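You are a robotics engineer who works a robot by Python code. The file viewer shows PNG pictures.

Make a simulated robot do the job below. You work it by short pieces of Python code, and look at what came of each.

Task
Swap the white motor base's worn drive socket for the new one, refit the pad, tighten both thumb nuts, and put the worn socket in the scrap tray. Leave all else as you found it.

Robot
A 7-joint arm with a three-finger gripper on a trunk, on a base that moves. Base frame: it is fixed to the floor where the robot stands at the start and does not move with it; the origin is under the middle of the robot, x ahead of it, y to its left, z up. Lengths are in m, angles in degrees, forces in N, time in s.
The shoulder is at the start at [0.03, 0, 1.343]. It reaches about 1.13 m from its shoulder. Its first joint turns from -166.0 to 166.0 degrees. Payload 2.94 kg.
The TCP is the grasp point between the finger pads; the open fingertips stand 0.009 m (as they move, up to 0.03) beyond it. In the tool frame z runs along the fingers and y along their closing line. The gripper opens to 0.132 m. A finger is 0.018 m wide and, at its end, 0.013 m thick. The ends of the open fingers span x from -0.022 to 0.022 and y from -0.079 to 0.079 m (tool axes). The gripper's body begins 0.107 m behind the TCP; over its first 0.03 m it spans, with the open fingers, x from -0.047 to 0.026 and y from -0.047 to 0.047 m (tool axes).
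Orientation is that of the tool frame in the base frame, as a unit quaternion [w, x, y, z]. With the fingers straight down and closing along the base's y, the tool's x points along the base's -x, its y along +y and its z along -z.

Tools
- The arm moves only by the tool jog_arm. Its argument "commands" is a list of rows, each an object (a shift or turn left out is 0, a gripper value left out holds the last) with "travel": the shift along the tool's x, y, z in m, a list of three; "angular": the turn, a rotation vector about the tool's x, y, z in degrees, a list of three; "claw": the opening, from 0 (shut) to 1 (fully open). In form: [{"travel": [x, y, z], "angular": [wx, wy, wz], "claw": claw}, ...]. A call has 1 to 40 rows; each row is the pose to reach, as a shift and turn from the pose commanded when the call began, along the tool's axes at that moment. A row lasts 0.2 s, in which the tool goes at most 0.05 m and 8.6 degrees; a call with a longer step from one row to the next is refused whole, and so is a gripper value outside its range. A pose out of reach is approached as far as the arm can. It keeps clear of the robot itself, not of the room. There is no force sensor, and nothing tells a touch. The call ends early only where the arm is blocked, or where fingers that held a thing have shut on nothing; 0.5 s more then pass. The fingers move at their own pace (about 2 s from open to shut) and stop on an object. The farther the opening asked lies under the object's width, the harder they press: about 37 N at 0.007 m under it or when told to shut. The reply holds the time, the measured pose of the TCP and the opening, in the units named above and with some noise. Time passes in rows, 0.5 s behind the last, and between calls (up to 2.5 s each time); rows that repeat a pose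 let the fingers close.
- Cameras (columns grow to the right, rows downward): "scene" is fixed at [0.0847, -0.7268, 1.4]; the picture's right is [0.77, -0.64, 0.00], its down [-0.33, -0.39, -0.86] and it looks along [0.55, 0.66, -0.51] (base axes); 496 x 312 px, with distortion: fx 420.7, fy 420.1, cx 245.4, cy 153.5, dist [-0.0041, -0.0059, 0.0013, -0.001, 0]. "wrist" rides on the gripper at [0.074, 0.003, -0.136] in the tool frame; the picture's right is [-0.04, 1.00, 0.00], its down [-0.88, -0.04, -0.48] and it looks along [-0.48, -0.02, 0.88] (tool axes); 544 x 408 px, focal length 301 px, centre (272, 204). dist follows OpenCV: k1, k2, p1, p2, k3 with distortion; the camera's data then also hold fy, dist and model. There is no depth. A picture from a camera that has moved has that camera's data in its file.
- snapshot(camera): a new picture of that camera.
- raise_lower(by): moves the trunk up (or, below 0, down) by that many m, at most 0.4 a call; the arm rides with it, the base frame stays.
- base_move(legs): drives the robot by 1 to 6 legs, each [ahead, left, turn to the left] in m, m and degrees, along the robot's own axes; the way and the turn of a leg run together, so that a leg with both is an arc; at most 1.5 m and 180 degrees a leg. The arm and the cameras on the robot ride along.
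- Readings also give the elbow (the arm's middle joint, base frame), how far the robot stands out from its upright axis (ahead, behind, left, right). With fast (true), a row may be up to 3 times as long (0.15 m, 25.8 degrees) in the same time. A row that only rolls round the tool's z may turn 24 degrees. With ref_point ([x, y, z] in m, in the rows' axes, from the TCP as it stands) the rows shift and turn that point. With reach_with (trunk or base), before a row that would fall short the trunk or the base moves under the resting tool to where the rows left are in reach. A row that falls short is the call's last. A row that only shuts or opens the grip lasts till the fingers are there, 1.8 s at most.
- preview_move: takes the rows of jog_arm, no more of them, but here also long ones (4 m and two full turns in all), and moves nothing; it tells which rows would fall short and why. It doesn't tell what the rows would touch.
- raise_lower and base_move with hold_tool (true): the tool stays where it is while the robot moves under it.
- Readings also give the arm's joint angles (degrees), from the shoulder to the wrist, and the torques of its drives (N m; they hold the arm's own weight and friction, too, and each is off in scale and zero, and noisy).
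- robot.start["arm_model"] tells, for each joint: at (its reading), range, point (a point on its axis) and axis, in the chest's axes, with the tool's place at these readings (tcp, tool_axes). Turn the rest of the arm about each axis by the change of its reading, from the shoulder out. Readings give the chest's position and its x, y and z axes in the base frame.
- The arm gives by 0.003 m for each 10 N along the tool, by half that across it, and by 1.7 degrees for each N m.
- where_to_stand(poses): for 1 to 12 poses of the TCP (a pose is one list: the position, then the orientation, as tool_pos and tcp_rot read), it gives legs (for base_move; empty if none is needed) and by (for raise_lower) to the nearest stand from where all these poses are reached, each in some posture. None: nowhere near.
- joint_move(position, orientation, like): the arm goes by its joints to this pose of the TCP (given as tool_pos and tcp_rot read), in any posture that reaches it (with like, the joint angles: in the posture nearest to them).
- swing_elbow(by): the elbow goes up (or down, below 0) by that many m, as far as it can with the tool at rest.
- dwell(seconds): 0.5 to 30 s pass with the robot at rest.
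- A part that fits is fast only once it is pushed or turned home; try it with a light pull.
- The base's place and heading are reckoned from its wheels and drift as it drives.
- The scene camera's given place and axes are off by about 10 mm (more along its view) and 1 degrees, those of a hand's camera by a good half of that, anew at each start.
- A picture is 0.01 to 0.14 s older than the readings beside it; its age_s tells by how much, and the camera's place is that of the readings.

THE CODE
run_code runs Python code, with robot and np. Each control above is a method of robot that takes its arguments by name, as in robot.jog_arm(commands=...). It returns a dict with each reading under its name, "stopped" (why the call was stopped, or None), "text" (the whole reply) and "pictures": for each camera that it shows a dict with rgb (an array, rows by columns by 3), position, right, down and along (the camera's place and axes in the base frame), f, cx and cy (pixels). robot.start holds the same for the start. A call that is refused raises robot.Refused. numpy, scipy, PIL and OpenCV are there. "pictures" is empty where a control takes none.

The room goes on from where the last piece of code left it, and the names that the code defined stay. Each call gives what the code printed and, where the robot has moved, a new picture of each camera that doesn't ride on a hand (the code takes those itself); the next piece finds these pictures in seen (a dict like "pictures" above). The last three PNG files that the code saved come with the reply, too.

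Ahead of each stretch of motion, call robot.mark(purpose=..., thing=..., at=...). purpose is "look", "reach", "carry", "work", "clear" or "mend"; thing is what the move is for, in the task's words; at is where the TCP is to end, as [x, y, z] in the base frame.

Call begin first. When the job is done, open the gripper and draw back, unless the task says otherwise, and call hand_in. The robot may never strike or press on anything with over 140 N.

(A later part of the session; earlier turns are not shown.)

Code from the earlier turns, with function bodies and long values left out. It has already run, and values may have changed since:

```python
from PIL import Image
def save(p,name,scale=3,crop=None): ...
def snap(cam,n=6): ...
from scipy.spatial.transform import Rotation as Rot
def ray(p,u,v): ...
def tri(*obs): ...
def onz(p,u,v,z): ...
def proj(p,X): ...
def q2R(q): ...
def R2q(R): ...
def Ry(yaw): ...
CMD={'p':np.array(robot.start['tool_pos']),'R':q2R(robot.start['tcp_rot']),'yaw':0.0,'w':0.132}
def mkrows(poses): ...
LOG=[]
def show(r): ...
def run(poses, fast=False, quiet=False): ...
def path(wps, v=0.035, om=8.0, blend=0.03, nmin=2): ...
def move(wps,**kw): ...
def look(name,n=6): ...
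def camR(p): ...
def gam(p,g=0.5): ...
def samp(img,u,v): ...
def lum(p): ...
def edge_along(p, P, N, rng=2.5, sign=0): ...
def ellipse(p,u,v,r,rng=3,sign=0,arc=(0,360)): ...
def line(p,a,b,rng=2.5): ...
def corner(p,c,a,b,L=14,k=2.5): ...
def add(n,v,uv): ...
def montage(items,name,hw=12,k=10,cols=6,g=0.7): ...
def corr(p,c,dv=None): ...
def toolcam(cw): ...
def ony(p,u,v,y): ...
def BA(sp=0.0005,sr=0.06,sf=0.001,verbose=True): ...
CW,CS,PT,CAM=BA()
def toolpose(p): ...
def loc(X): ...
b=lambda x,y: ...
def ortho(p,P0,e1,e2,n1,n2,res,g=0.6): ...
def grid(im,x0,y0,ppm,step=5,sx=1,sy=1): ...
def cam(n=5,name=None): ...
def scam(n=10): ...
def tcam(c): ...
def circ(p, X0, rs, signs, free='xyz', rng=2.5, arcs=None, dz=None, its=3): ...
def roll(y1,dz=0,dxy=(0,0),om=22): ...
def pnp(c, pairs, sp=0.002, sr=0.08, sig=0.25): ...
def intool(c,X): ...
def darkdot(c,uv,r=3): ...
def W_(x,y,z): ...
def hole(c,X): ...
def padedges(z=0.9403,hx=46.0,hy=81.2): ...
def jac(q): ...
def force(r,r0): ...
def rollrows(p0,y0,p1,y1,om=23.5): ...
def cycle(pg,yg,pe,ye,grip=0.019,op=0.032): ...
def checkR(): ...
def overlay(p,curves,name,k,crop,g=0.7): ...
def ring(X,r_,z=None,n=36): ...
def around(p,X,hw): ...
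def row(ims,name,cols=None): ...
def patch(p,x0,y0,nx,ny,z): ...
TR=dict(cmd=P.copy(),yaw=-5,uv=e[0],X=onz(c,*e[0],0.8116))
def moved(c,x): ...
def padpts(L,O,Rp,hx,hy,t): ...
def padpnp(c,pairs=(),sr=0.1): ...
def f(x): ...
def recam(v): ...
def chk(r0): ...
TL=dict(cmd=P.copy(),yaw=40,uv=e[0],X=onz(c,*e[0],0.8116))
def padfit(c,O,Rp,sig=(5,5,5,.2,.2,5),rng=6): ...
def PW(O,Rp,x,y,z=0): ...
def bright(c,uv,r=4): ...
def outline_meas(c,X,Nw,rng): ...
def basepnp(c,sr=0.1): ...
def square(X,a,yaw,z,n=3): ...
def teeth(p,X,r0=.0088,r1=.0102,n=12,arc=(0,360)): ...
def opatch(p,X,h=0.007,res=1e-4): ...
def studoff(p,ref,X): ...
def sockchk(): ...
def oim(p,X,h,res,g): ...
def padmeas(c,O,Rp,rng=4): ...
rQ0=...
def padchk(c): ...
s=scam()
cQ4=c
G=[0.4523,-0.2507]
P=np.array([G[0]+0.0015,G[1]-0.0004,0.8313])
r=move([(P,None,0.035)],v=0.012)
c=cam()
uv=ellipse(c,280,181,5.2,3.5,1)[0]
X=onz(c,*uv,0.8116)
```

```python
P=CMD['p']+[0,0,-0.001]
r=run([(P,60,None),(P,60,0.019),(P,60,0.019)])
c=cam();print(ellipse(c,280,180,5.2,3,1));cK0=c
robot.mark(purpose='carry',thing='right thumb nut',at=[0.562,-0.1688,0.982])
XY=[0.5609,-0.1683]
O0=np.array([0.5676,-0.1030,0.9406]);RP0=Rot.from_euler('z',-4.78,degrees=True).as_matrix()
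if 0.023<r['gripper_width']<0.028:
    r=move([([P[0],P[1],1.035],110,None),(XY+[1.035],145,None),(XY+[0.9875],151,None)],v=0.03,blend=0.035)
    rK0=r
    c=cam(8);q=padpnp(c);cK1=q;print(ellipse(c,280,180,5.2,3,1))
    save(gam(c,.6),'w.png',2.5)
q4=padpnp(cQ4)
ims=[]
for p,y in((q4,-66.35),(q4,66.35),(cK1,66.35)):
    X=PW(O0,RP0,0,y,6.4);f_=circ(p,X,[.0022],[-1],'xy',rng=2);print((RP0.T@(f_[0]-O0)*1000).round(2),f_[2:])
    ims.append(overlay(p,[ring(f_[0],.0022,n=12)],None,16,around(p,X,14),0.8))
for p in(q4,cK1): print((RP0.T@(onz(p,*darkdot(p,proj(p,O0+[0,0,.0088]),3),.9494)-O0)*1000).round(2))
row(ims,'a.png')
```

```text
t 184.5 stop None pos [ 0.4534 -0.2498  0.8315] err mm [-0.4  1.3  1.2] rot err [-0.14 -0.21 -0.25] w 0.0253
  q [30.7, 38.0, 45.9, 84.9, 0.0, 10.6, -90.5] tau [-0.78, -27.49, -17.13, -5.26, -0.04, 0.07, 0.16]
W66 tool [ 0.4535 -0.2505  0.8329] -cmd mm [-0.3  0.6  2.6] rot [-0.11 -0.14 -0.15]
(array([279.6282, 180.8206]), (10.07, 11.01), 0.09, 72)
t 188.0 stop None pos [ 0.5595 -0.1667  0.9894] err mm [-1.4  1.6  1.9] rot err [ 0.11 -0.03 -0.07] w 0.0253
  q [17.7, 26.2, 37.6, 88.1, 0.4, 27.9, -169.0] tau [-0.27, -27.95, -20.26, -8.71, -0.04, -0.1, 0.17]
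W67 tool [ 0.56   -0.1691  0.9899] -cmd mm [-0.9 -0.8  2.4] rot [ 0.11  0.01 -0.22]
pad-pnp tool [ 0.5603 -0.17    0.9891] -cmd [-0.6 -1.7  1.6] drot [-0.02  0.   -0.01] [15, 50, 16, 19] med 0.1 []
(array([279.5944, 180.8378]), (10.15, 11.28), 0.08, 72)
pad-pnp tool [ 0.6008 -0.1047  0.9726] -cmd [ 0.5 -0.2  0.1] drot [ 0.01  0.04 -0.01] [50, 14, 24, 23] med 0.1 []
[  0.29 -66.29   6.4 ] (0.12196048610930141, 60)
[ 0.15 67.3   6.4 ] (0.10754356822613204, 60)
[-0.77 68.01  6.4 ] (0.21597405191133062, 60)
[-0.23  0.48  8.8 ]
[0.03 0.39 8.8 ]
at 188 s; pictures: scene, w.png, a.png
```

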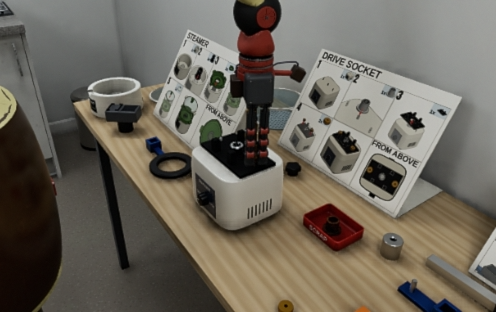

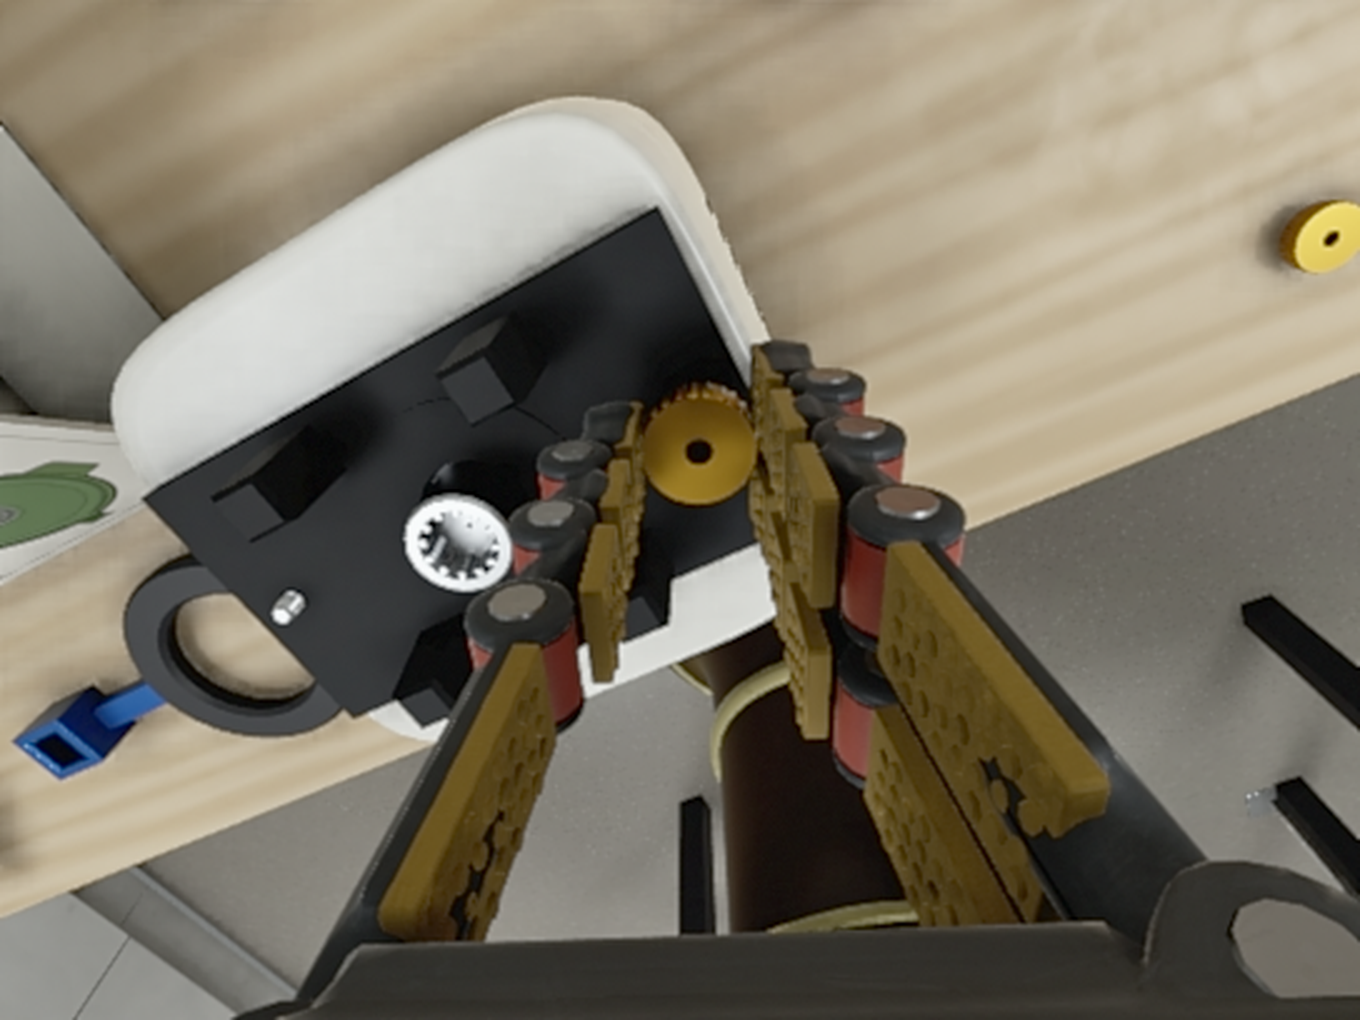

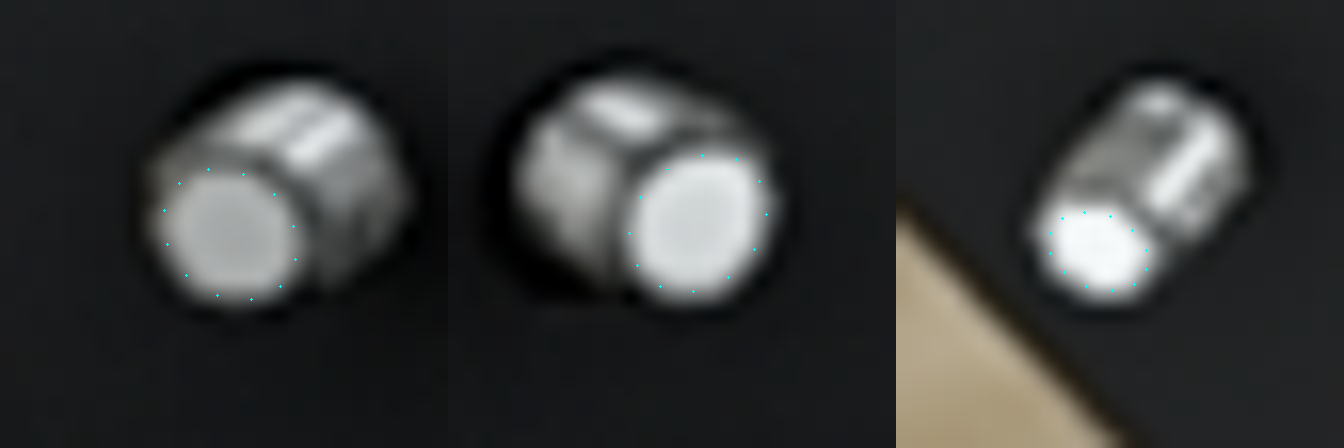

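```python
SR=PW(O0,RP0,0.05,-65.85,7.5);SL=PW(O0,RP0,-0.1,66.85,7.5)
def nutchk(S,r0,zt=0.0215):
    c=cam(5);q=padpnp(c);uv=ellipse(c,280,181,5.2,3.5,1)[0];o,d=ray(toolcam(CW),*uv);n=o+d*(zt-o[2])/d[2]
    X=q['t']+q['Rt']@(n+[0,0,.0146]);o,d=ray(q,*uv);k=(S[:2]-o[:2])@d[:2]/(d[:2]@d[:2])
    print('nut px',uv.round(2),'stud - nut bottom mm',((S-X)*1000).round(2),'top z if on axis',(o+k*d)[2].round(4),'F',force(LOG[-1],r0));return q,S-X
q,d=nutchk(SR,rK0)
r=move([(CMD['p']+[0.0012,0.0006,-0.003],None,None)],v=0.003)
q,d=nutchk(SR,rK0)
```

```text
W68 tool [ 0.56   -0.1691  0.9899] -cmd mm [-0.9 -0.8  2.4] rot [ 0.11  0.01 -0.22]
pad-pnp tool [ 0.5603 -0.17    0.9891] -cmd [-0.6 -1.7  1.6] drot [-0.02  0.   -0.01] [15, 50, 16, 19] med 0.09 []
nut px [279.6  180.84] stud - nut bottom mm [ 1.97  1.18 -4.88] top z if on axis 0.9702 F [-0. -0. -0.]
t 188.9 stop None pos [ 0.5608 -0.166   0.987 ] err mm [-1.3  1.7  2.5] rot err [ 0.11 -0.03 -0.18] w 0.0253
  q [17.5, 26.6, 37.6, 87.8, 0.3, 27.8, -168.6] tau [-0.75, -28.47, -20.13, -8.94, 0.0, -0.17, 0.13]
W69 tool [ 0.5608 -0.1669  0.9867] -cmd mm [-1.3  0.8  2.2] rot [ 0.16  0.07 -0.23]
pad-pnp tool [ 0.5621 -0.168   0.9865] -cmd [ 0.  -0.3  2. ] drot [-0.05 -0.   -0.05] [13, 50, 14, 19] med 0.09 []
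nut px [279.59 180.84] stud - nut bottom mm [ 0.23 -0.88 -2.25] top z if on axis 0.9663 F [-0.4 -0.5  0. ]
at 189 s; pictures: scene
```

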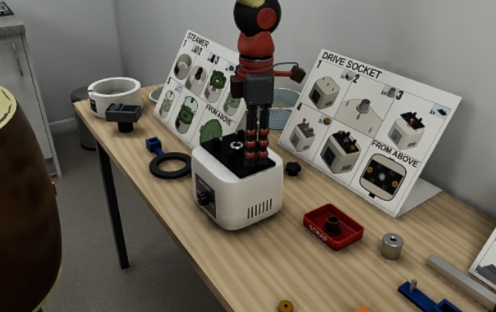

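```python
P=CMD['p']+[0.0001,-0.0006,0]
r=run([(P+[0,0,-z],151,None) for z in(.0005,.002,.004,.006,.007)])
q,d=nutchk(SR,rK0)
```

```text
t 190.1 stop None pos [ 0.5623 -0.1661  0.9801] err mm [0.1 2.2 2.6] rot err [ 0.03  0.11 -0.18] w 0.0253
  q [17.5, 27.3, 37.7, 87.3, 0.2, 27.6, -168.5] tau [-0.03, -28.87, -21.66, -10.84, 0.05, -1.16, 0.04]
W70 tool [ 0.5612 -0.1682  0.9819] -cmd mm [-1.   0.1  4.4] rot [ 0.06  0.18 -0.25]
pad-pnp tool [ 0.5624 -0.1687  0.9805] -cmd [ 0.2 -0.4  3. ] drot [-0.02 -0.01 -0.12] [15, 50, 12, 20] med 0.08 []
nut px [279.55 180.72] stud - nut bottom mm [-0.07 -0.1   3.72] top z if on axis 0.9589 F [-3.5  1.1  1.2]
at 190 s; pictures: scene
```

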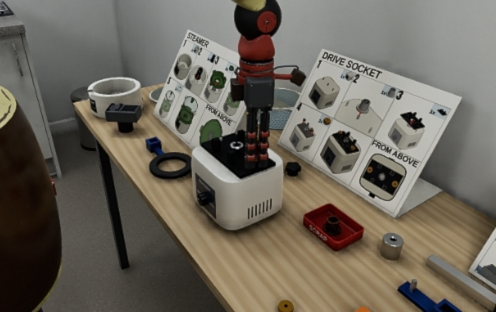

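```python
robot.mark(purpose='work',thing='right thumb nut',at=[SR[0],SR[1],0.977])
XY=[0.5614,-0.1683]
r=run(rollrows(np.array(XY+[0.9768]),151,XY+[0.9755],-186))
q,d=nutchk(SR,rK0)
save(gam(q,.6),'w.png',4,(150,90,420,300))
```

```text
t 193.7 stop None pos [ 0.5623 -0.1652  0.9795] err mm [0.9 3.1 4. ] rot err [-0.22  0.13 -0.07] w 0.0253
  q [17.5, 27.0, 38.6, 86.5, 0.0, 27.7, 168.6] tau [-0.39, -25.37, -18.03, -8.14, -0.14, -0.42, 0.15]
W71 tool [ 0.5619 -0.1678  0.9798] -cmd mm [0.5 0.5 4.3] rot [-0.11  0.14 -0.1 ]
pad-pnp tool [ 0.5623 -0.1685  0.9795] -cmd [ 0.9 -0.2  4. ] drot [ 0.01 -0.02 -0.16] [29, 45, 9, 15] med 0.12 []
nut px [279.59 180.82] stud - nut bottom mm [ 0.11 -0.17  4.72] top z if on axis 0.9582 F [-1.   0.5  5.9]
at 194 s; pictures: scene, w.png
```

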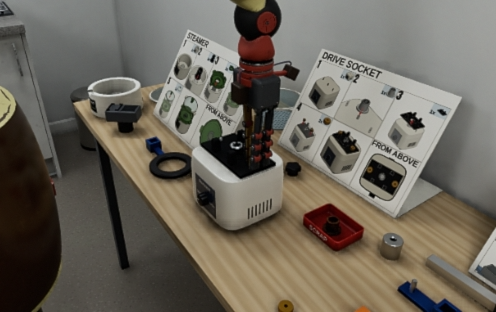

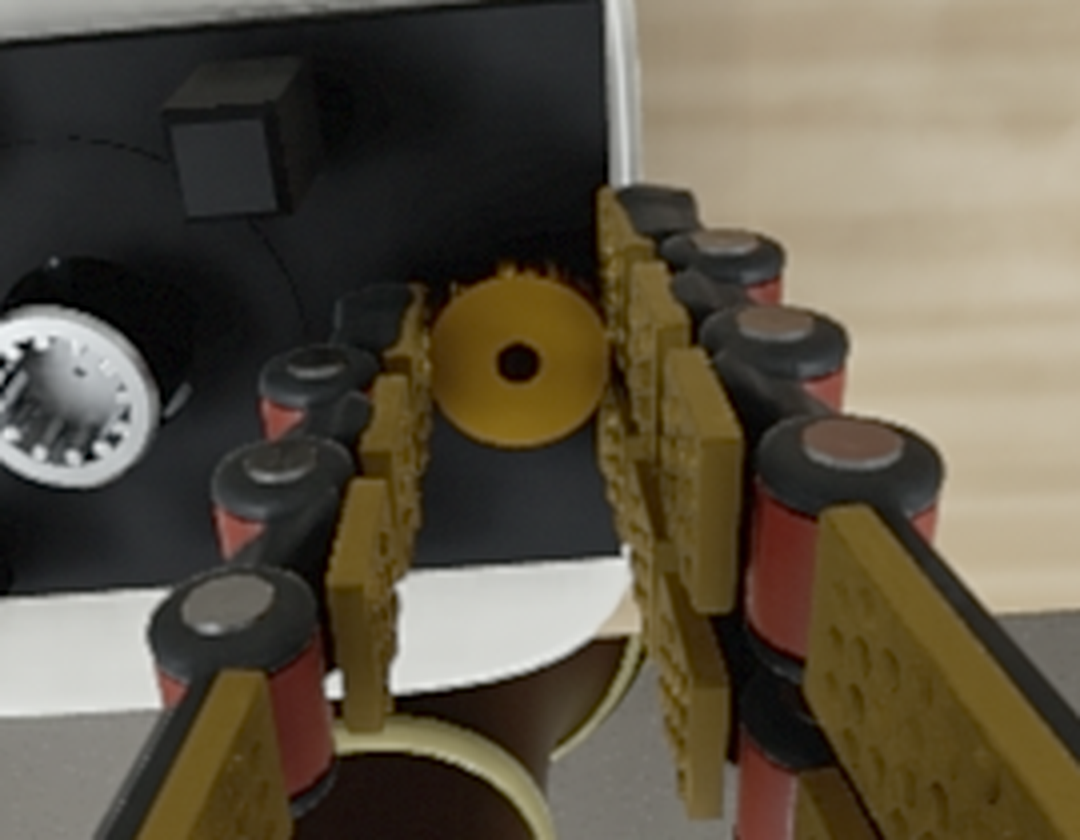

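```python
for i in (1,2):
    zg=0.9790-0.00094*i
    r=cycle(XY+[zg],151,XY+[zg-0.002],-186)
    q,d=nutchk(SR,rK0)
    if r['stopped']: break
```

```text
t 203.2 stop None pos [ 0.5613 -0.166   0.9783] err mm [-0.1   2.3   2.24] rot err [-0.11  0.12 -0.07] w 0.0257
  q [17.5, 27.6, 37.3, 87.7, 0.2, 27.1, 168.4] tau [0.43, -26.73, -18.83, -7.9, -0.12, 0.16, 0.07]
W72 tool [ 0.5617 -0.167   0.9789] -cmd mm [0.3 1.3 2.8] rot [-0.03  0.05 -0.11]
pad-pnp tool [ 0.5619 -0.1681  0.9786] -cmd [0.5 0.2 2.5] drot [-0.   -0.02 -0.17] [28, 48, 9, 15] med 0.14 []
nut px [280.39 180.08] stud - nut bottom mm [ 0.06 -0.13  5.59] top z if on axis 0.9573 F [1.1 0.7 1.8]
t 211.9 stop None pos [ 0.5621 -0.166   0.9774] err mm [0.7  2.3  2.28] rot err [-0.23  0.01 -0.19] w 0.0257
  q [17.4, 27.0, 38.8, 86.6, -0.1, 27.3, 168.9] tau [-0.4, -26.19, -19.33, -8.46, 0.13, -0.15, 0.11]
W73 tool [ 0.5625 -0.1665  0.9772] -cmd mm [1.1 1.8 2.1] rot [-0.09  0.01 -0.29]
pad-pnp tool [ 0.5621 -0.168   0.9773] -cmd [0.7 0.3 2.2] drot [-0.02  0.   -0.12] [28, 46, 8, 16] med 0.12 []
nut px [280.52 180.59] stud - nut bottom mm [ 0.2  -0.13  6.92] top z if on axis 0.9563 F [-0.5 -0.5  2.6]
at 212 s; pictures: scene
```

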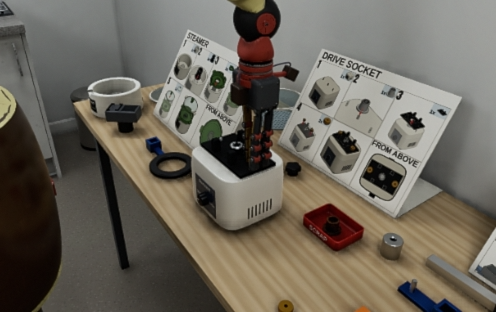

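```python
zg=0.9790-0.00094*3
r=cycle(XY+[zg],151,XY+[zg-0.002],-186);q,d=nutchk(SR,rK0)
if not r['stopped'] and r['joint torques'][6]<0.3:
    zg-=0.00094;pg=np.array(XY+[zg])
    r=run([(CMD['p'],CMD['yaw'],0.032)]+rollrows(CMD['p'],CMD['yaw'],pg,151)+[(pg,151,0.019)]+rollrows(pg,151,pg-[0,0,.0012],71,om=14))
    q,d=nutchk(SR,rK0)
save(gam(q,.6),'w.png',4,(150,90,420,300))
```

```text
t 220.7 stop None pos [ 0.5632 -0.1671  0.9768] err mm [1.8  1.2  2.62] rot err [-0.02 -0.34 -0.42] w 0.0254
  q [17.5, 27.4, 37.8, 87.6, 0.3, 26.4, 168.6] tau [-0.25, -27.69, -18.36, -6.06, 0.05, 1.16, 0.09]
W74 tool [ 0.563 -0.167  0.976] -cmd mm [1.6 1.3 1.8] rot [-0.04 -0.38 -0.4 ]
pad-pnp tool [ 0.5629 -0.1686  0.9762] -cmd [ 1.5 -0.3  2. ] drot [-0.01  0.01 -0.04] [27, 46, 9, 17] med 0.11 []
nut px [279.77 182.57] stud - nut bottom mm [ 0.29 -0.13  8.05] top z if on axis 0.9555 F [ 4.2 -1.6 -1.7]
t 228.1 stop None pos [ 0.5622 -0.1658  0.9766] err mm [0.8  2.5  2.56] rot err [-0.25 -0.04 -0.06] w 0.0257
  q [17.4, 27.4, 38.1, 87.1, -0.2, 27.1, -88.1] tau [1.69, -26.92, -17.62, -6.54, -0.35, 0.68, 0.12]
W75 tool [ 0.5636 -0.1663  0.9781] -cmd mm [2.2 2.  4. ] rot [-0.11 -0.   -0.09]
pad-pnp tool [ 0.5628 -0.1677  0.9768] -cmd [1.4 0.6 2.8] drot [-0.14  0.01 -0.12] [11, 21, 30, 9] med 0.11 []
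nut px [280.23 178.8 ] stud - nut bottom mm [0.02 0.1  7.37] top z if on axis 0.9552 F [3.5 2.1 1.6]
at 228 s; pictures: scene, w.png
```

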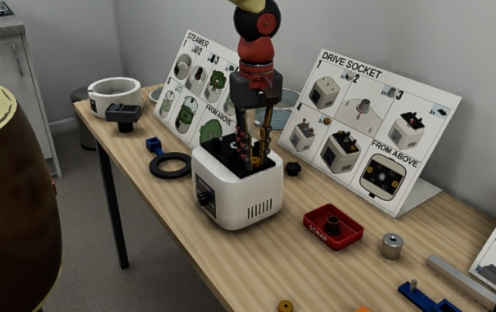

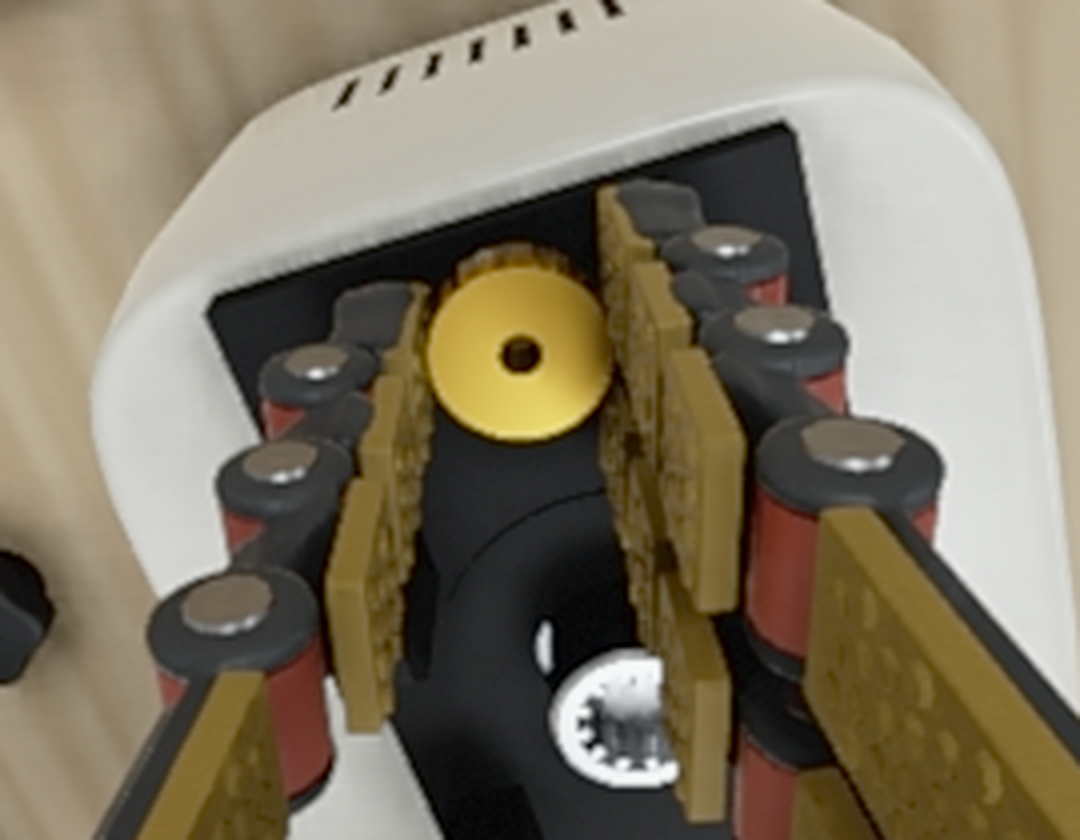

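```python
def snug(S,r0,step=20,n=6,thr=0.28):
    for i in range(n):
        y=CMD['yaw'];P=CMD['p']-[0,0,step/360*0.001]
        r=run([(P,y-step/2,None),(P,y-step,None)])
        if r['stopped'] or r['joint torques'][6]>thr: break
    return nutchk(S,r0)
q,d=snug(SR,rK0,20,4)
save(gam(q,.6),'w.png',4,(150,90,420,300))
```

```text
t 228.8 stop None pos [ 0.5631 -0.1652  0.9773] err mm [1.7    3.1    3.3156] rot err [-0.05 -0.15 -0.18] w 0.0257
  q [17.5, 27.3, 38.2, 87.0, 0.1, 27.0, -68.3] tau [1.09, -27.12, -17.94, -6.53, -0.2, 0.71, 0.2]
t 229.7 stop None pos [ 0.5601 -0.1678  0.9776] err mm [-1.3     0.5     3.6711] rot err [-0.05 -0.25  0.1 ] w 0.0257
  q [17.6, 27.2, 38.3, 87.1, 0.1, 26.8, -48.9] tau [-1.63, -26.58, -18.37, -7.28, 0.31, 0.53, 0.33]
W76 tool [ 0.5622 -0.1673  0.9764] -cmd mm [0.8 1.  2.5] rot [ 0.03 -0.23  0.1 ]
pad-pnp tool [ 0.5609 -0.1692  0.9767] -cmd [-0.5 -0.9  2.8] drot [-0.12 -0.03 -0.02] [50, 9, 17, 10] med 0.06 []
nut px [280.01 182.37] stud - nut bottom mm [ 0.11 -0.07  7.48] top z if on axis 0.955 F [ 1.2 -3.   1.1]
at 230 s; pictures: scene, w.png
```

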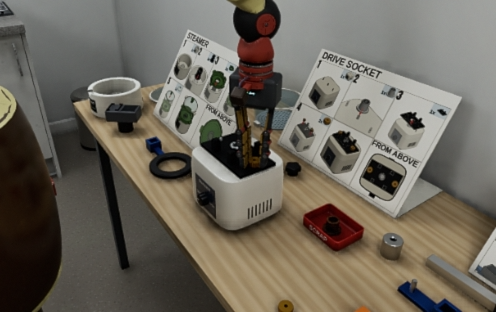

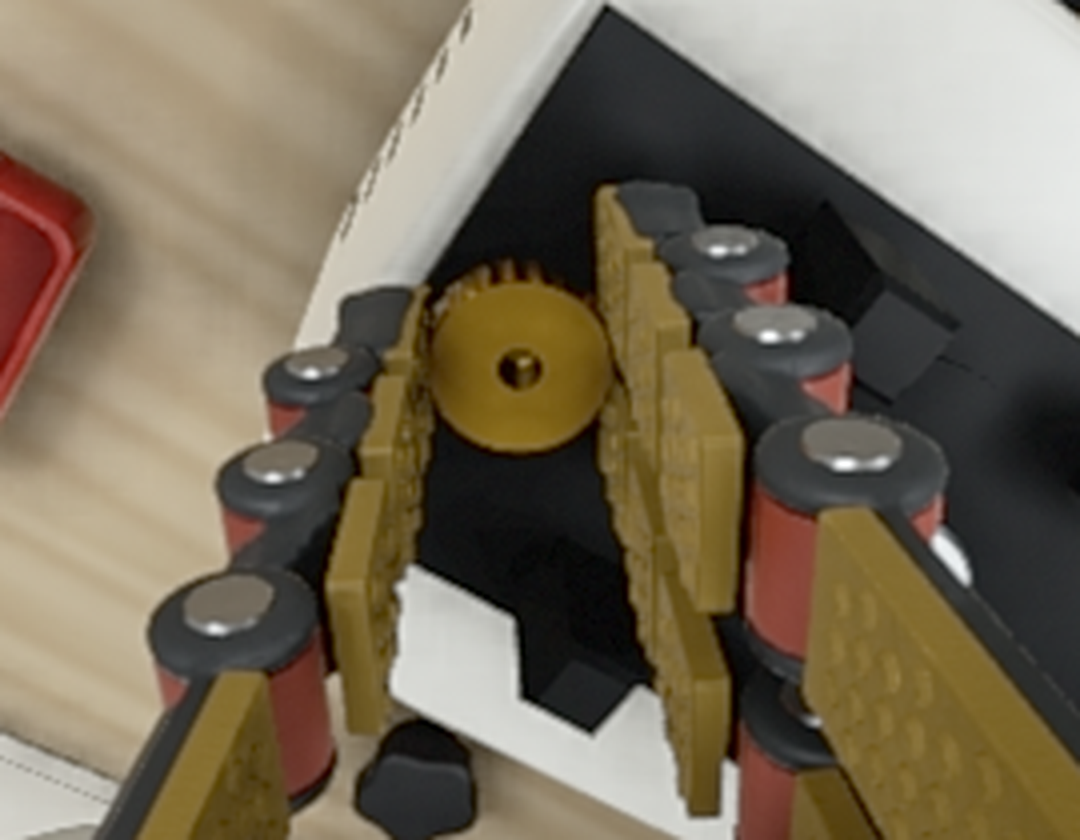

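```python
qa=q
y=CMD['yaw'];P=CMD['p']+[-0.0002,-0.0003,0]
r=run([(P,y-4,0.012),(P,y-10,None),(P,y-17,None),(P,y-24,None),(P,y-28,None)])
q,d=nutchk(SR,rK0)
row([oim(p,[SR[0],SR[1],.950],.022,8e-5,.5) for p in(qa,q)],'a.png')
```

```text
t 231.3 stop None pos [ 0.5606 -0.1674  0.9773] err mm [-0.6     1.2     3.3711] rot err [-0.23 -0.01  0.44] w 0.0252
  q [17.4, 27.4, 38.3, 86.8, -0.4, 27.2, -20.4] tau [-0.99, -26.21, -19.18, -8.25, 0.23, 0.06, 0.34]
W77 tool [ 0.5631 -0.1671  0.9772] -cmd mm [1.9 1.5 3.3] rot [-0.12 -0.04  0.36]
pad-pnp tool [ 0.5615 -0.1687  0.9764] -cmd [ 0.3 -0.1  2.4] drot [-0.09 -0.03 -0.1 ] [50, 20, 13, 22] med 0.13 []
nut px [280.18 181.45] stud - nut bottom mm [ 0.01 -0.09  7.84] top z if on axis 0.9548 F [-0.1 -1.6  1.9]
at 231 s; pictures: scene, a.png
```

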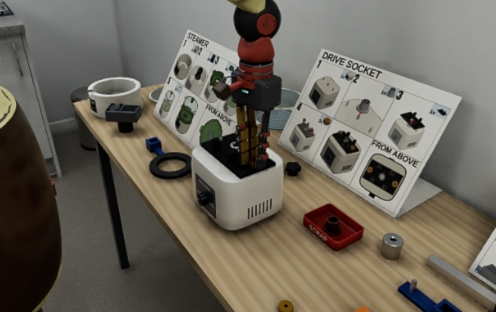

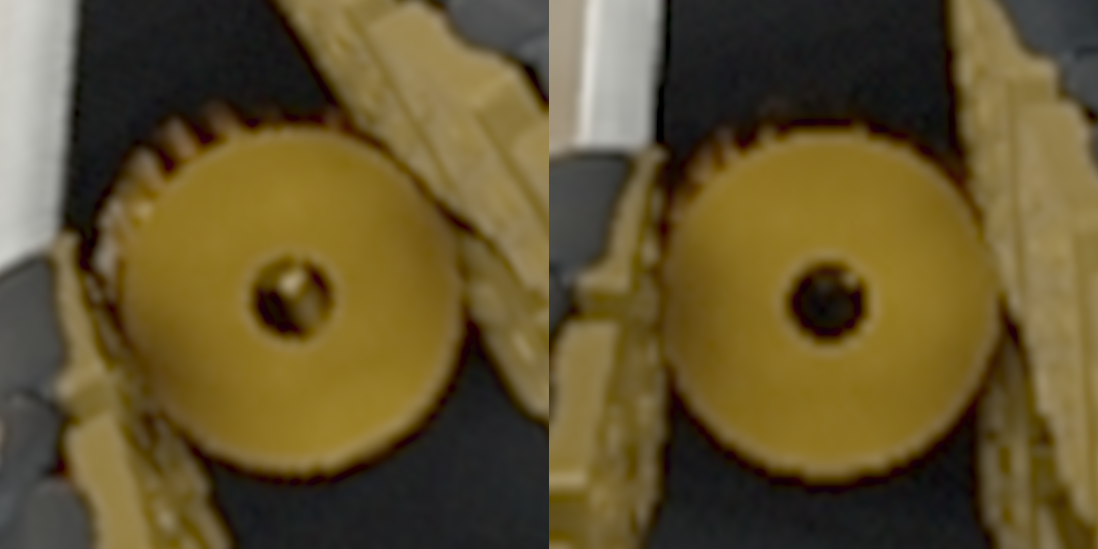

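```python
def knurl(p,S,zt):
    X=onz(p,*ellipse(p,280,181,5.2,3.5,1)[0],zt);dc=p['position']-X;a0=np.degrees(np.arctan2(dc[1],dc[0]))
    A=np.radians(np.arange(0,360,.25));Z=np.arange(0,.012,1e-4)
    P=X+np.stack([.0136*np.cos(A)[None]+0*Z[:,None],.0136*np.sin(A)[None]+0*Z[:,None],-Z[:,None]+0*A[None]],-1);uv=proj(p,P)
    im=samp(np.asarray(p['rgb'],float),uv[...,0],uv[...,1]);m=np.abs((np.degrees(A)-a0+180)%360-180)<55
    return Image.fromarray((255*(im.clip(0,255)/255)**.45*m[None,:,None]).astype(np.uint8))
qb=padpnp(cam(20))
row([knurl(p,SR,.955).crop((480,0,1120,120)).resize((1280,240)) for p in(qa,qb)],'a.png',1)
```

```text
W78 tool [ 0.5631 -0.1671  0.9772] -cmd mm [1.9 1.5 3.3] rot [-0.12 -0.04  0.36]
pad-pnp tool [ 0.5615 -0.1687  0.9764] -cmd [ 0.3 -0.1  2.4] drot [-0.09 -0.03 -0.1 ] [50, 20, 13, 23] med 0.13 []
at 231 s; pictures: a.png
```

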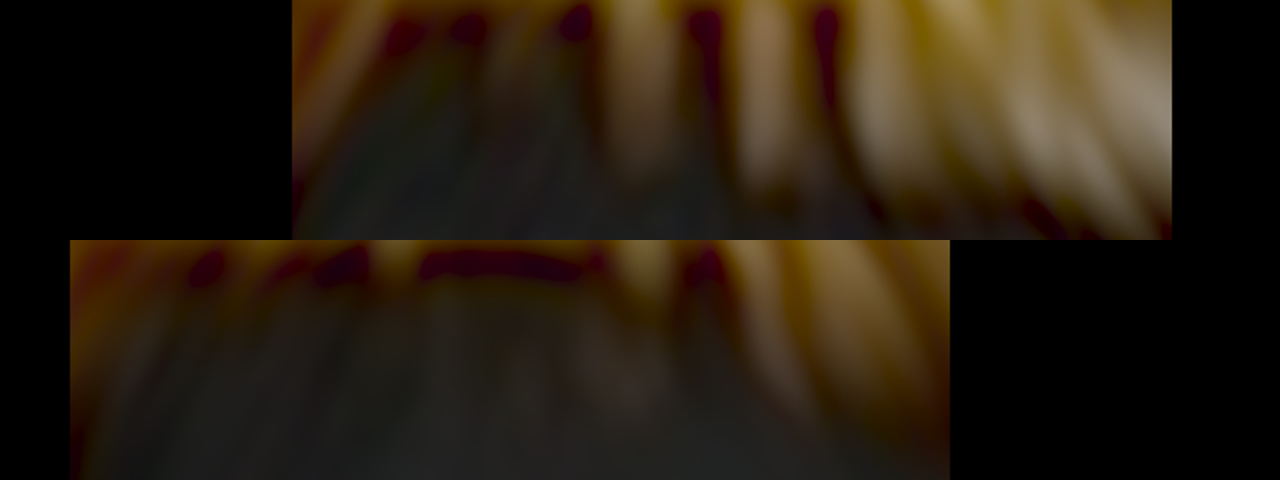

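```python
y=CMD['yaw'];P=CMD['p'].copy()
r=run([(P,y-4,None),(P,y-7.5,None)])
qc=padpnp(cam(20))
row([knurl(p,SR,.955).crop((480,0,1120,120)).resize((1280,240)) for p in(qa,qb,qc)],'a.png',1)
row([oim(p,[SR[0],SR[1],.955],.022,8e-5,.4) for p in(qb,qc)],'b.png')
```

```text
t 232.0 stop None pos [ 0.5623 -0.1666  0.9766] err mm [1.1    2.     2.6711] rot err [0.   0.   0.83] w 0.0252
  q [17.6, 27.5, 38.2, 86.7, 0.4, 27.3, -14.4] tau [-0.7, -26.96, -19.06, -8.46, -0.24, -0.19, 0.32]
W79 tool [ 0.5644 -0.1666  0.9764] -cmd mm [3.2 2.  2.5] rot [ 0.25 -0.12  0.83]
pad-pnp tool [ 0.5619 -0.169   0.9762] -cmd [ 0.7 -0.4  2.2] drot [-0.25  0.01  0.35] [50, 24, 20, 21] med 0.13 []
at 232 s; pictures: scene, a.png, b.png
```

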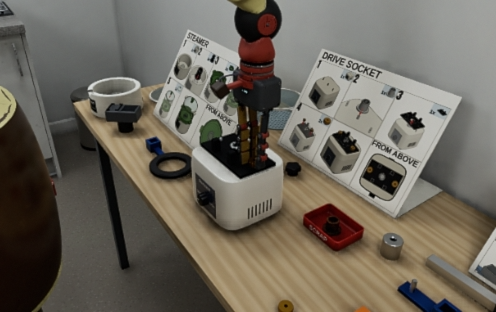

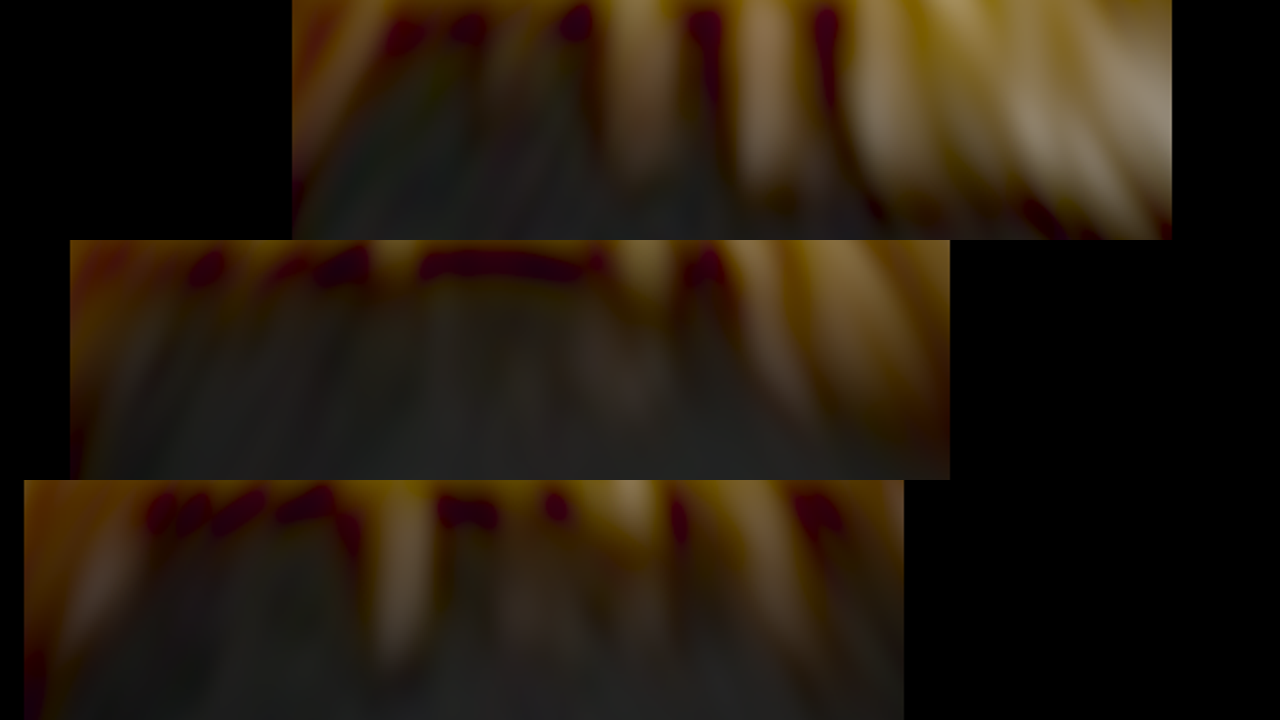

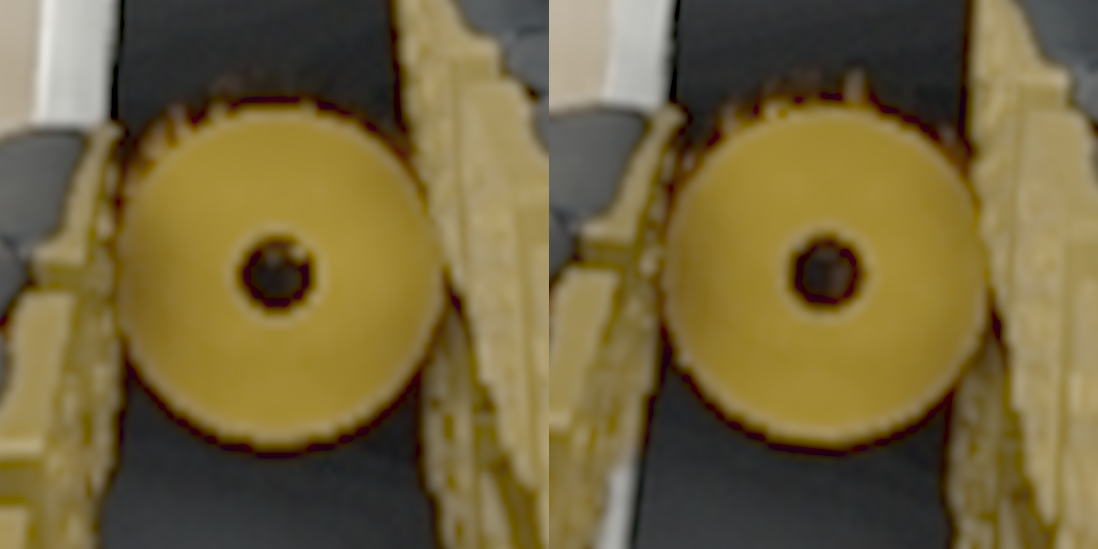

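```python
P=CMD['p'].copy();y=CMD['yaw']
robot.mark(purpose='clear',thing='right thumb nut',at=P.tolist())
r=run([(P,y,0.036)],quiet=True)
robot.mark(purpose='reach',thing='left thumb nut',at=[0.4455,-0.3945,0.833])
G=[0.4456,-0.395]
r=move([([P[0],P[1],1.03],2,0.037),(G+[1.0],50,0.042),(G+[0.856],75,0.042)],v=0.035,blend=0.035)
c=cam();uv=hole(c,TL['X']);X=onz(c,*uv,0.8116);print(uv,X,intool(c,X));s=scam()
save(gam(c,.7),'w.png',2);row([overlay(p,[],None,7,(185,120,295,240),.6) for p in (CAM['S'],s)],'s.png')
```

```text
t 236.2 stop None pos [ 0.4449 -0.393   0.8592] err mm [-0.7  2.   3.2] rot err [-0.09 -0.07 -0.02] w 0.0426
  q [43.5, 41.9, 39.9, 76.8, 0.1, 21.1, -118.6] tau [-0.63, -31.23, -18.87, -7.13, -0.06, -0.13, 0.14]
W80 tool [ 0.4456 -0.394   0.8586] -cmd mm [-0.   1.   2.6] rot [-0.03 -0.05  0.01]
[278.688  163.8549] [ 0.4455 -0.3945  0.8116] [ 0.4769 -0.067  46.9859]
at 236 s; pictures: scene, w.png, s.png
```

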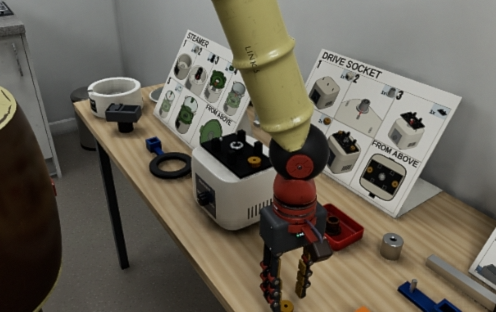

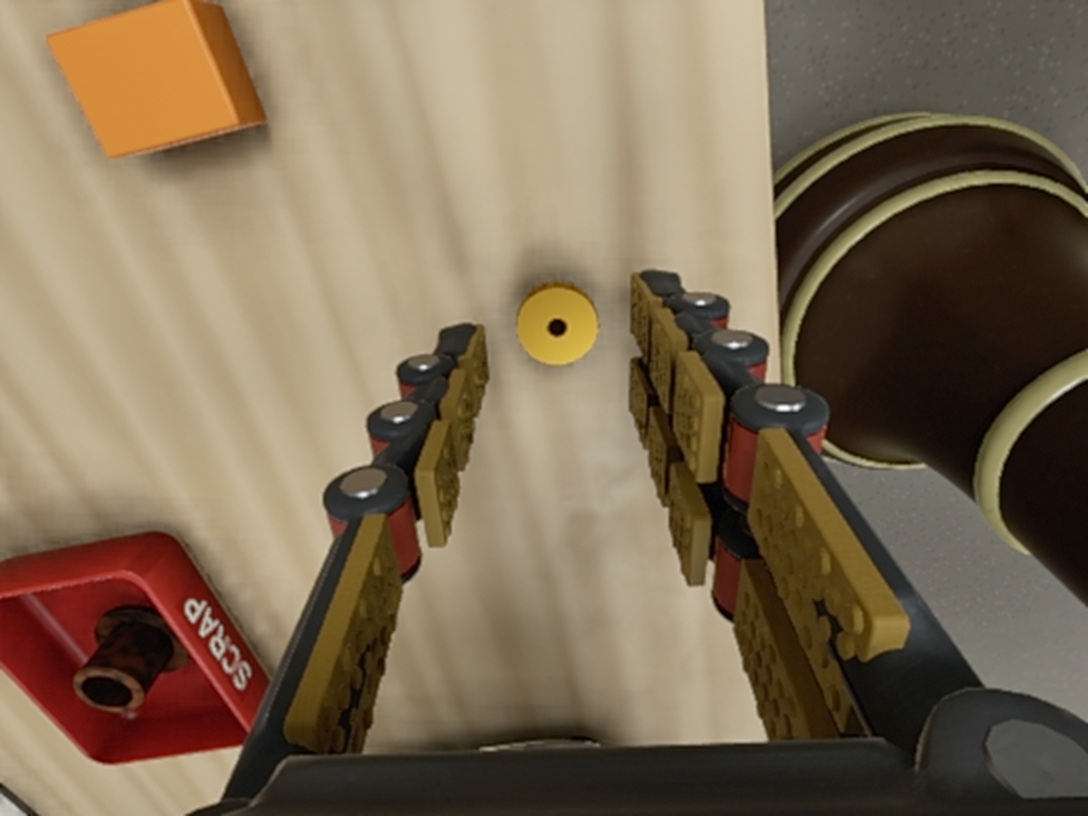

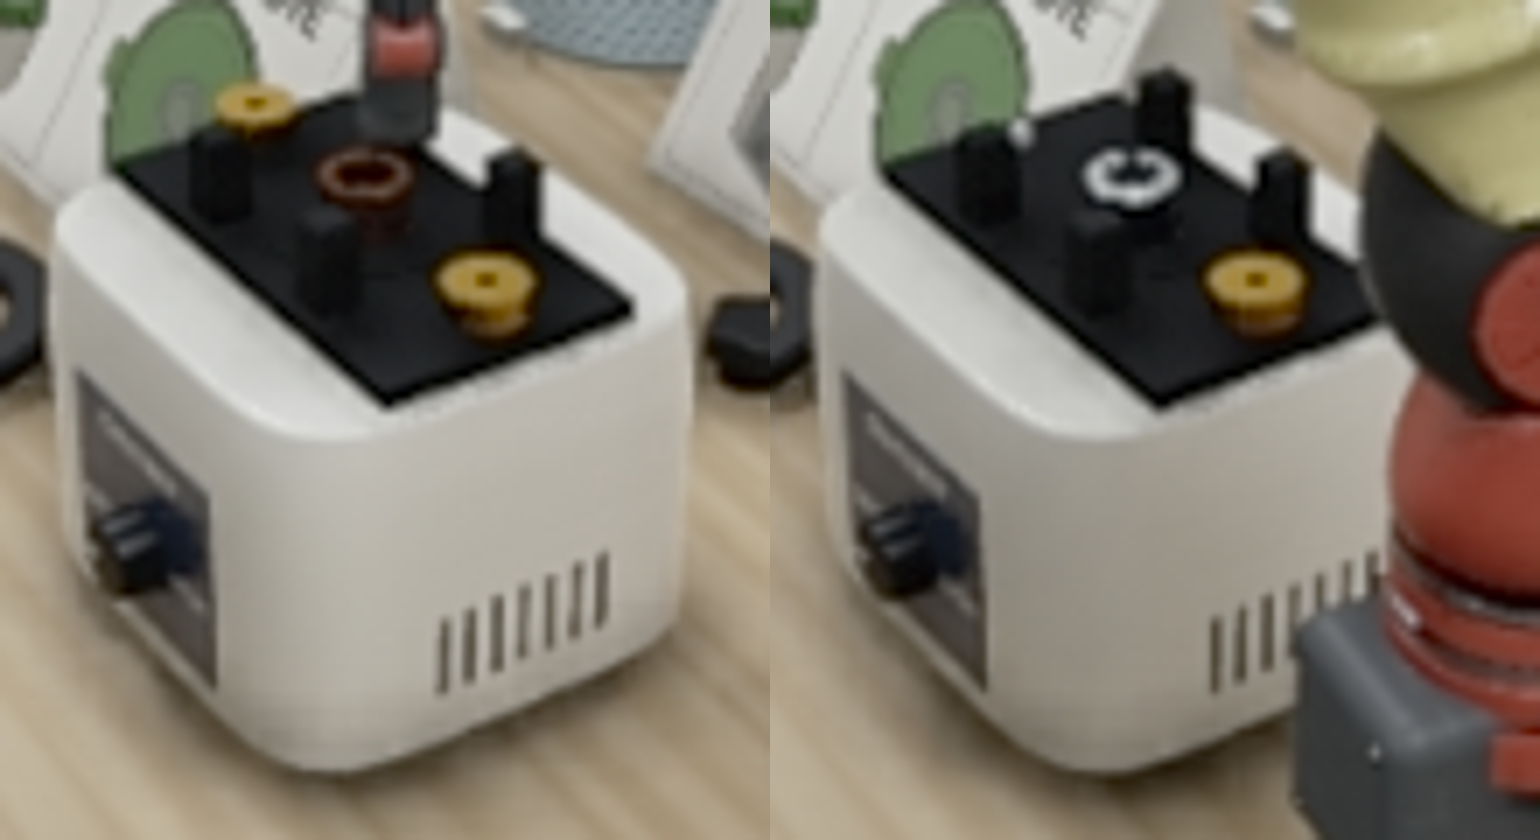

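```python
P=np.array([G[0]-0.0001,G[1]-0.0001,0.8305])
r=move([(P,None,0.035)],v=0.012)
c=cam();uv=ellipse(c,280,181,5.2,3.5,1)[0];X=onz(c,*uv,0.8116);e=intool(c,X);print(uv,X,e)
if np.hypot(*e[:2])<1.3:
    r=run([(P,75,0.019),(P,75,0.019)])
    c=cam();print(ellipse(c,280,180,5.2,3,1))
    robot.mark(purpose='carry',thing='left thumb nut',at=[SL[0],SL[1],0.981])
    XL=[SL[0]-0.0003,SL[1]+0.0001]
    if 0.023<r['gripper_width']<0.028:
        r=move([([P[0],P[1],0.88],78,None),([P[0]+.02,P[1]+.05,1.045],110,None),(XL+[1.045],162,None),(XL+[0.9875],165,None)],v=0.033,blend=0.04)
        rK0=r
        q,d=nutchk(SL,rK0);cK2=q
        save(gam(q,.6),'w.png',2.5)
```

```text
t 237.5 stop None pos [ 0.4465 -0.3955  0.8315] err mm [ 1.  -0.4  1. ] rot err [-0.02 -0.16 -0.02] w 0.0353
  q [43.6, 45.4, 39.9, 74.2, 0.2, 20.0, -118.8] tau [-0.63, -31.19, -18.62, -7.22, -0.05, 0.0, 0.14]
W81 tool [ 0.4472 -0.3963  0.8308] -cmd mm [ 1.7 -1.2  0.3] rot [-0.03 -0.04 -0.02]
[282.1466 182.6017] [ 0.446  -0.3956  0.8116] [-0.3362  1.2904 19.1769]
at 237 s; pictures: scene
```

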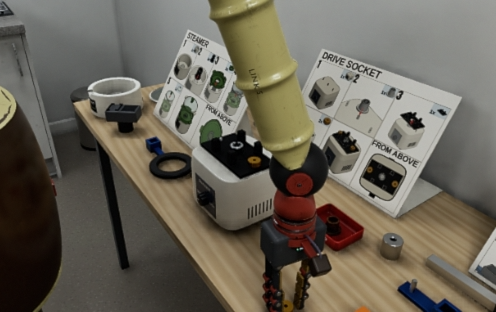

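```python
P=P+[-0.0007,0.0004,0.0005]
r=run([(P,75,None),(P,75,0.019),(P,75,0.019)])
c=cam();print(ellipse(c,280,180,5.2,3,1))
robot.mark(purpose='carry',thing='left thumb nut',at=[SL[0],SL[1],0.981])
XL=[SL[0]-0.0003,SL[1]+0.0001]
if 0.023<r['gripper_width']<0.028:
    r=move([([P[0],P[1],0.88],78,None),([P[0]+.02,P[1]+.05,1.045],110,None),(XL+[1.045],162,None),(XL+[0.9875],165,None)],v=0.033,blend=0.04)
    rK0=r
    q,d=nutchk(SL,rK0);cK2=q
    save(gam(q,.6),'w.png',2.5)
    a_=onz(q,*hole(q,np.r_[SR[:2],.955]),.9550);b_=onz(q,*darkdot(q,proj(q,O0+[0,0,.0088]),3),.9494)
    print([(RP0.T@(v-O0)*1000).round(2) for v in(a_,b_,2*b_-a_)])
```

```text
t 239.1 stop None pos [ 0.4449 -0.3933  0.8315] err mm [0.1 1.4 0.5] rot err [0.09 0.07 0.05] w 0.0256
  q [43.6, 45.3, 40.0, 74.4, 0.2, 20.1, -118.7] tau [-0.43, -31.75, -18.78, -6.68, 0.02, -0.07, 0.12]
W82 tool [ 0.4457 -0.3944  0.8334] -cmd mm [0.9 0.3 2.4] rot [ 0.1   0.16 -0.12]
(array([280.4788, 180.9237]), (9.95, 10.94), 0.09, 72)
t 244.2 stop None pos [ 0.5728 -0.0364  0.9898] err mm [ 0.029  -0.1258  2.3   ] rot err [-0.01 -0.11  0.05] w 0.0256
  q [4.0, 24.4, 39.0, 89.2, 0.2, 27.0, -169.2] tau [-0.21, -27.67, -19.85, -8.39, 0.09, -0.08, 0.07]
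W83 tool [ 0.5732 -0.038   0.99  ] -cmd mm [ 0.4 -1.8  2.5] rot [-0.03 -0.03 -0.14]
pad-pnp tool [ 0.5742 -0.0382  0.9896] -cmd [ 1.4 -2.   2.1] drot [-0.   -0.02 -0.07] [24, 49, 20, 23] med 0.09 []
nut px [280.46 180.98] stud - nut bottom mm [-0.73  2.19 -5.37] top z if on axis 0.9653 F [-0. -0. -0.]
[array([ -0.04, -65.63,  14.4 ]), array([0.04, 0.71, 8.8 ]), array([ 0.12, 67.05,  3.2 ])]
at 244 s; pictures: scene, w.png
```

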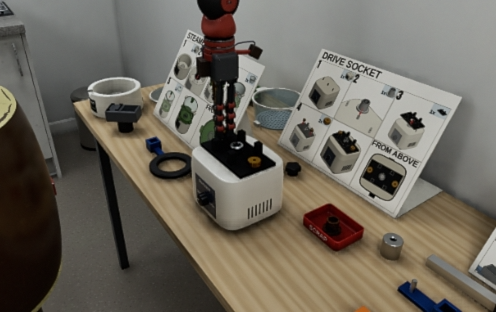

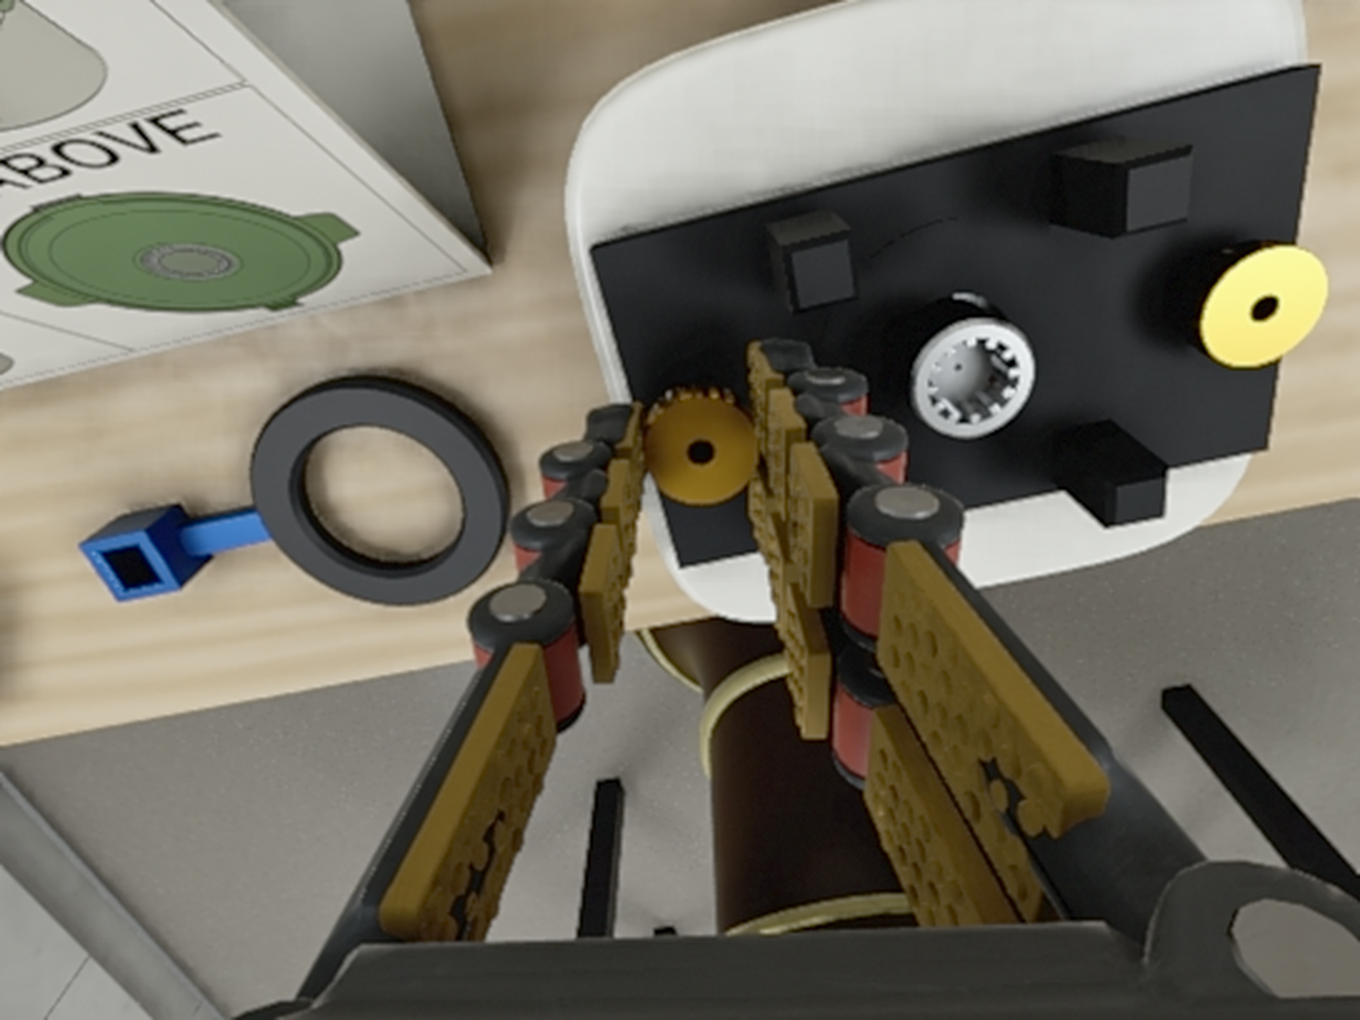

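```python
SL=PW(O0,RP0,0.05,67.0,7.5)
r=move([(CMD['p']+[-0.0005,0.0010,-0.0035],None,None)],v=0.003)
q,d=nutchk(SL,rK0)
```

```text
t 245.0 stop None pos [ 0.5726 -0.0354  0.9852] err mm [ 0.329  -0.1258  1.2   ] rot err [-0.13 -0.1   0.05] w 0.0256
  q [3.8, 24.7, 39.2, 89.1, 0.1, 26.6, -168.9] tau [-0.84, -27.35, -19.72, -8.9, 0.0, -0.14, 0.16]
W84 tool [ 0.5719 -0.0346  0.9861] -cmd mm [-0.3  0.7  2.1] rot [-0.04 -0.05 -0.06]
pad-pnp tool [ 0.5731 -0.0363  0.9858] -cmd [ 0.8 -1.   1.8] drot [ 0.01 -0.02 -0.18] [24, 48, 20, 22] med 0.07 []
nut px [280.44 180.99] stud - nut bottom mm [ 0.51  0.36 -1.56] top z if on axis 0.9652 F [-0.4 -0.4  0.3]
at 245 s; pictures: scene
```

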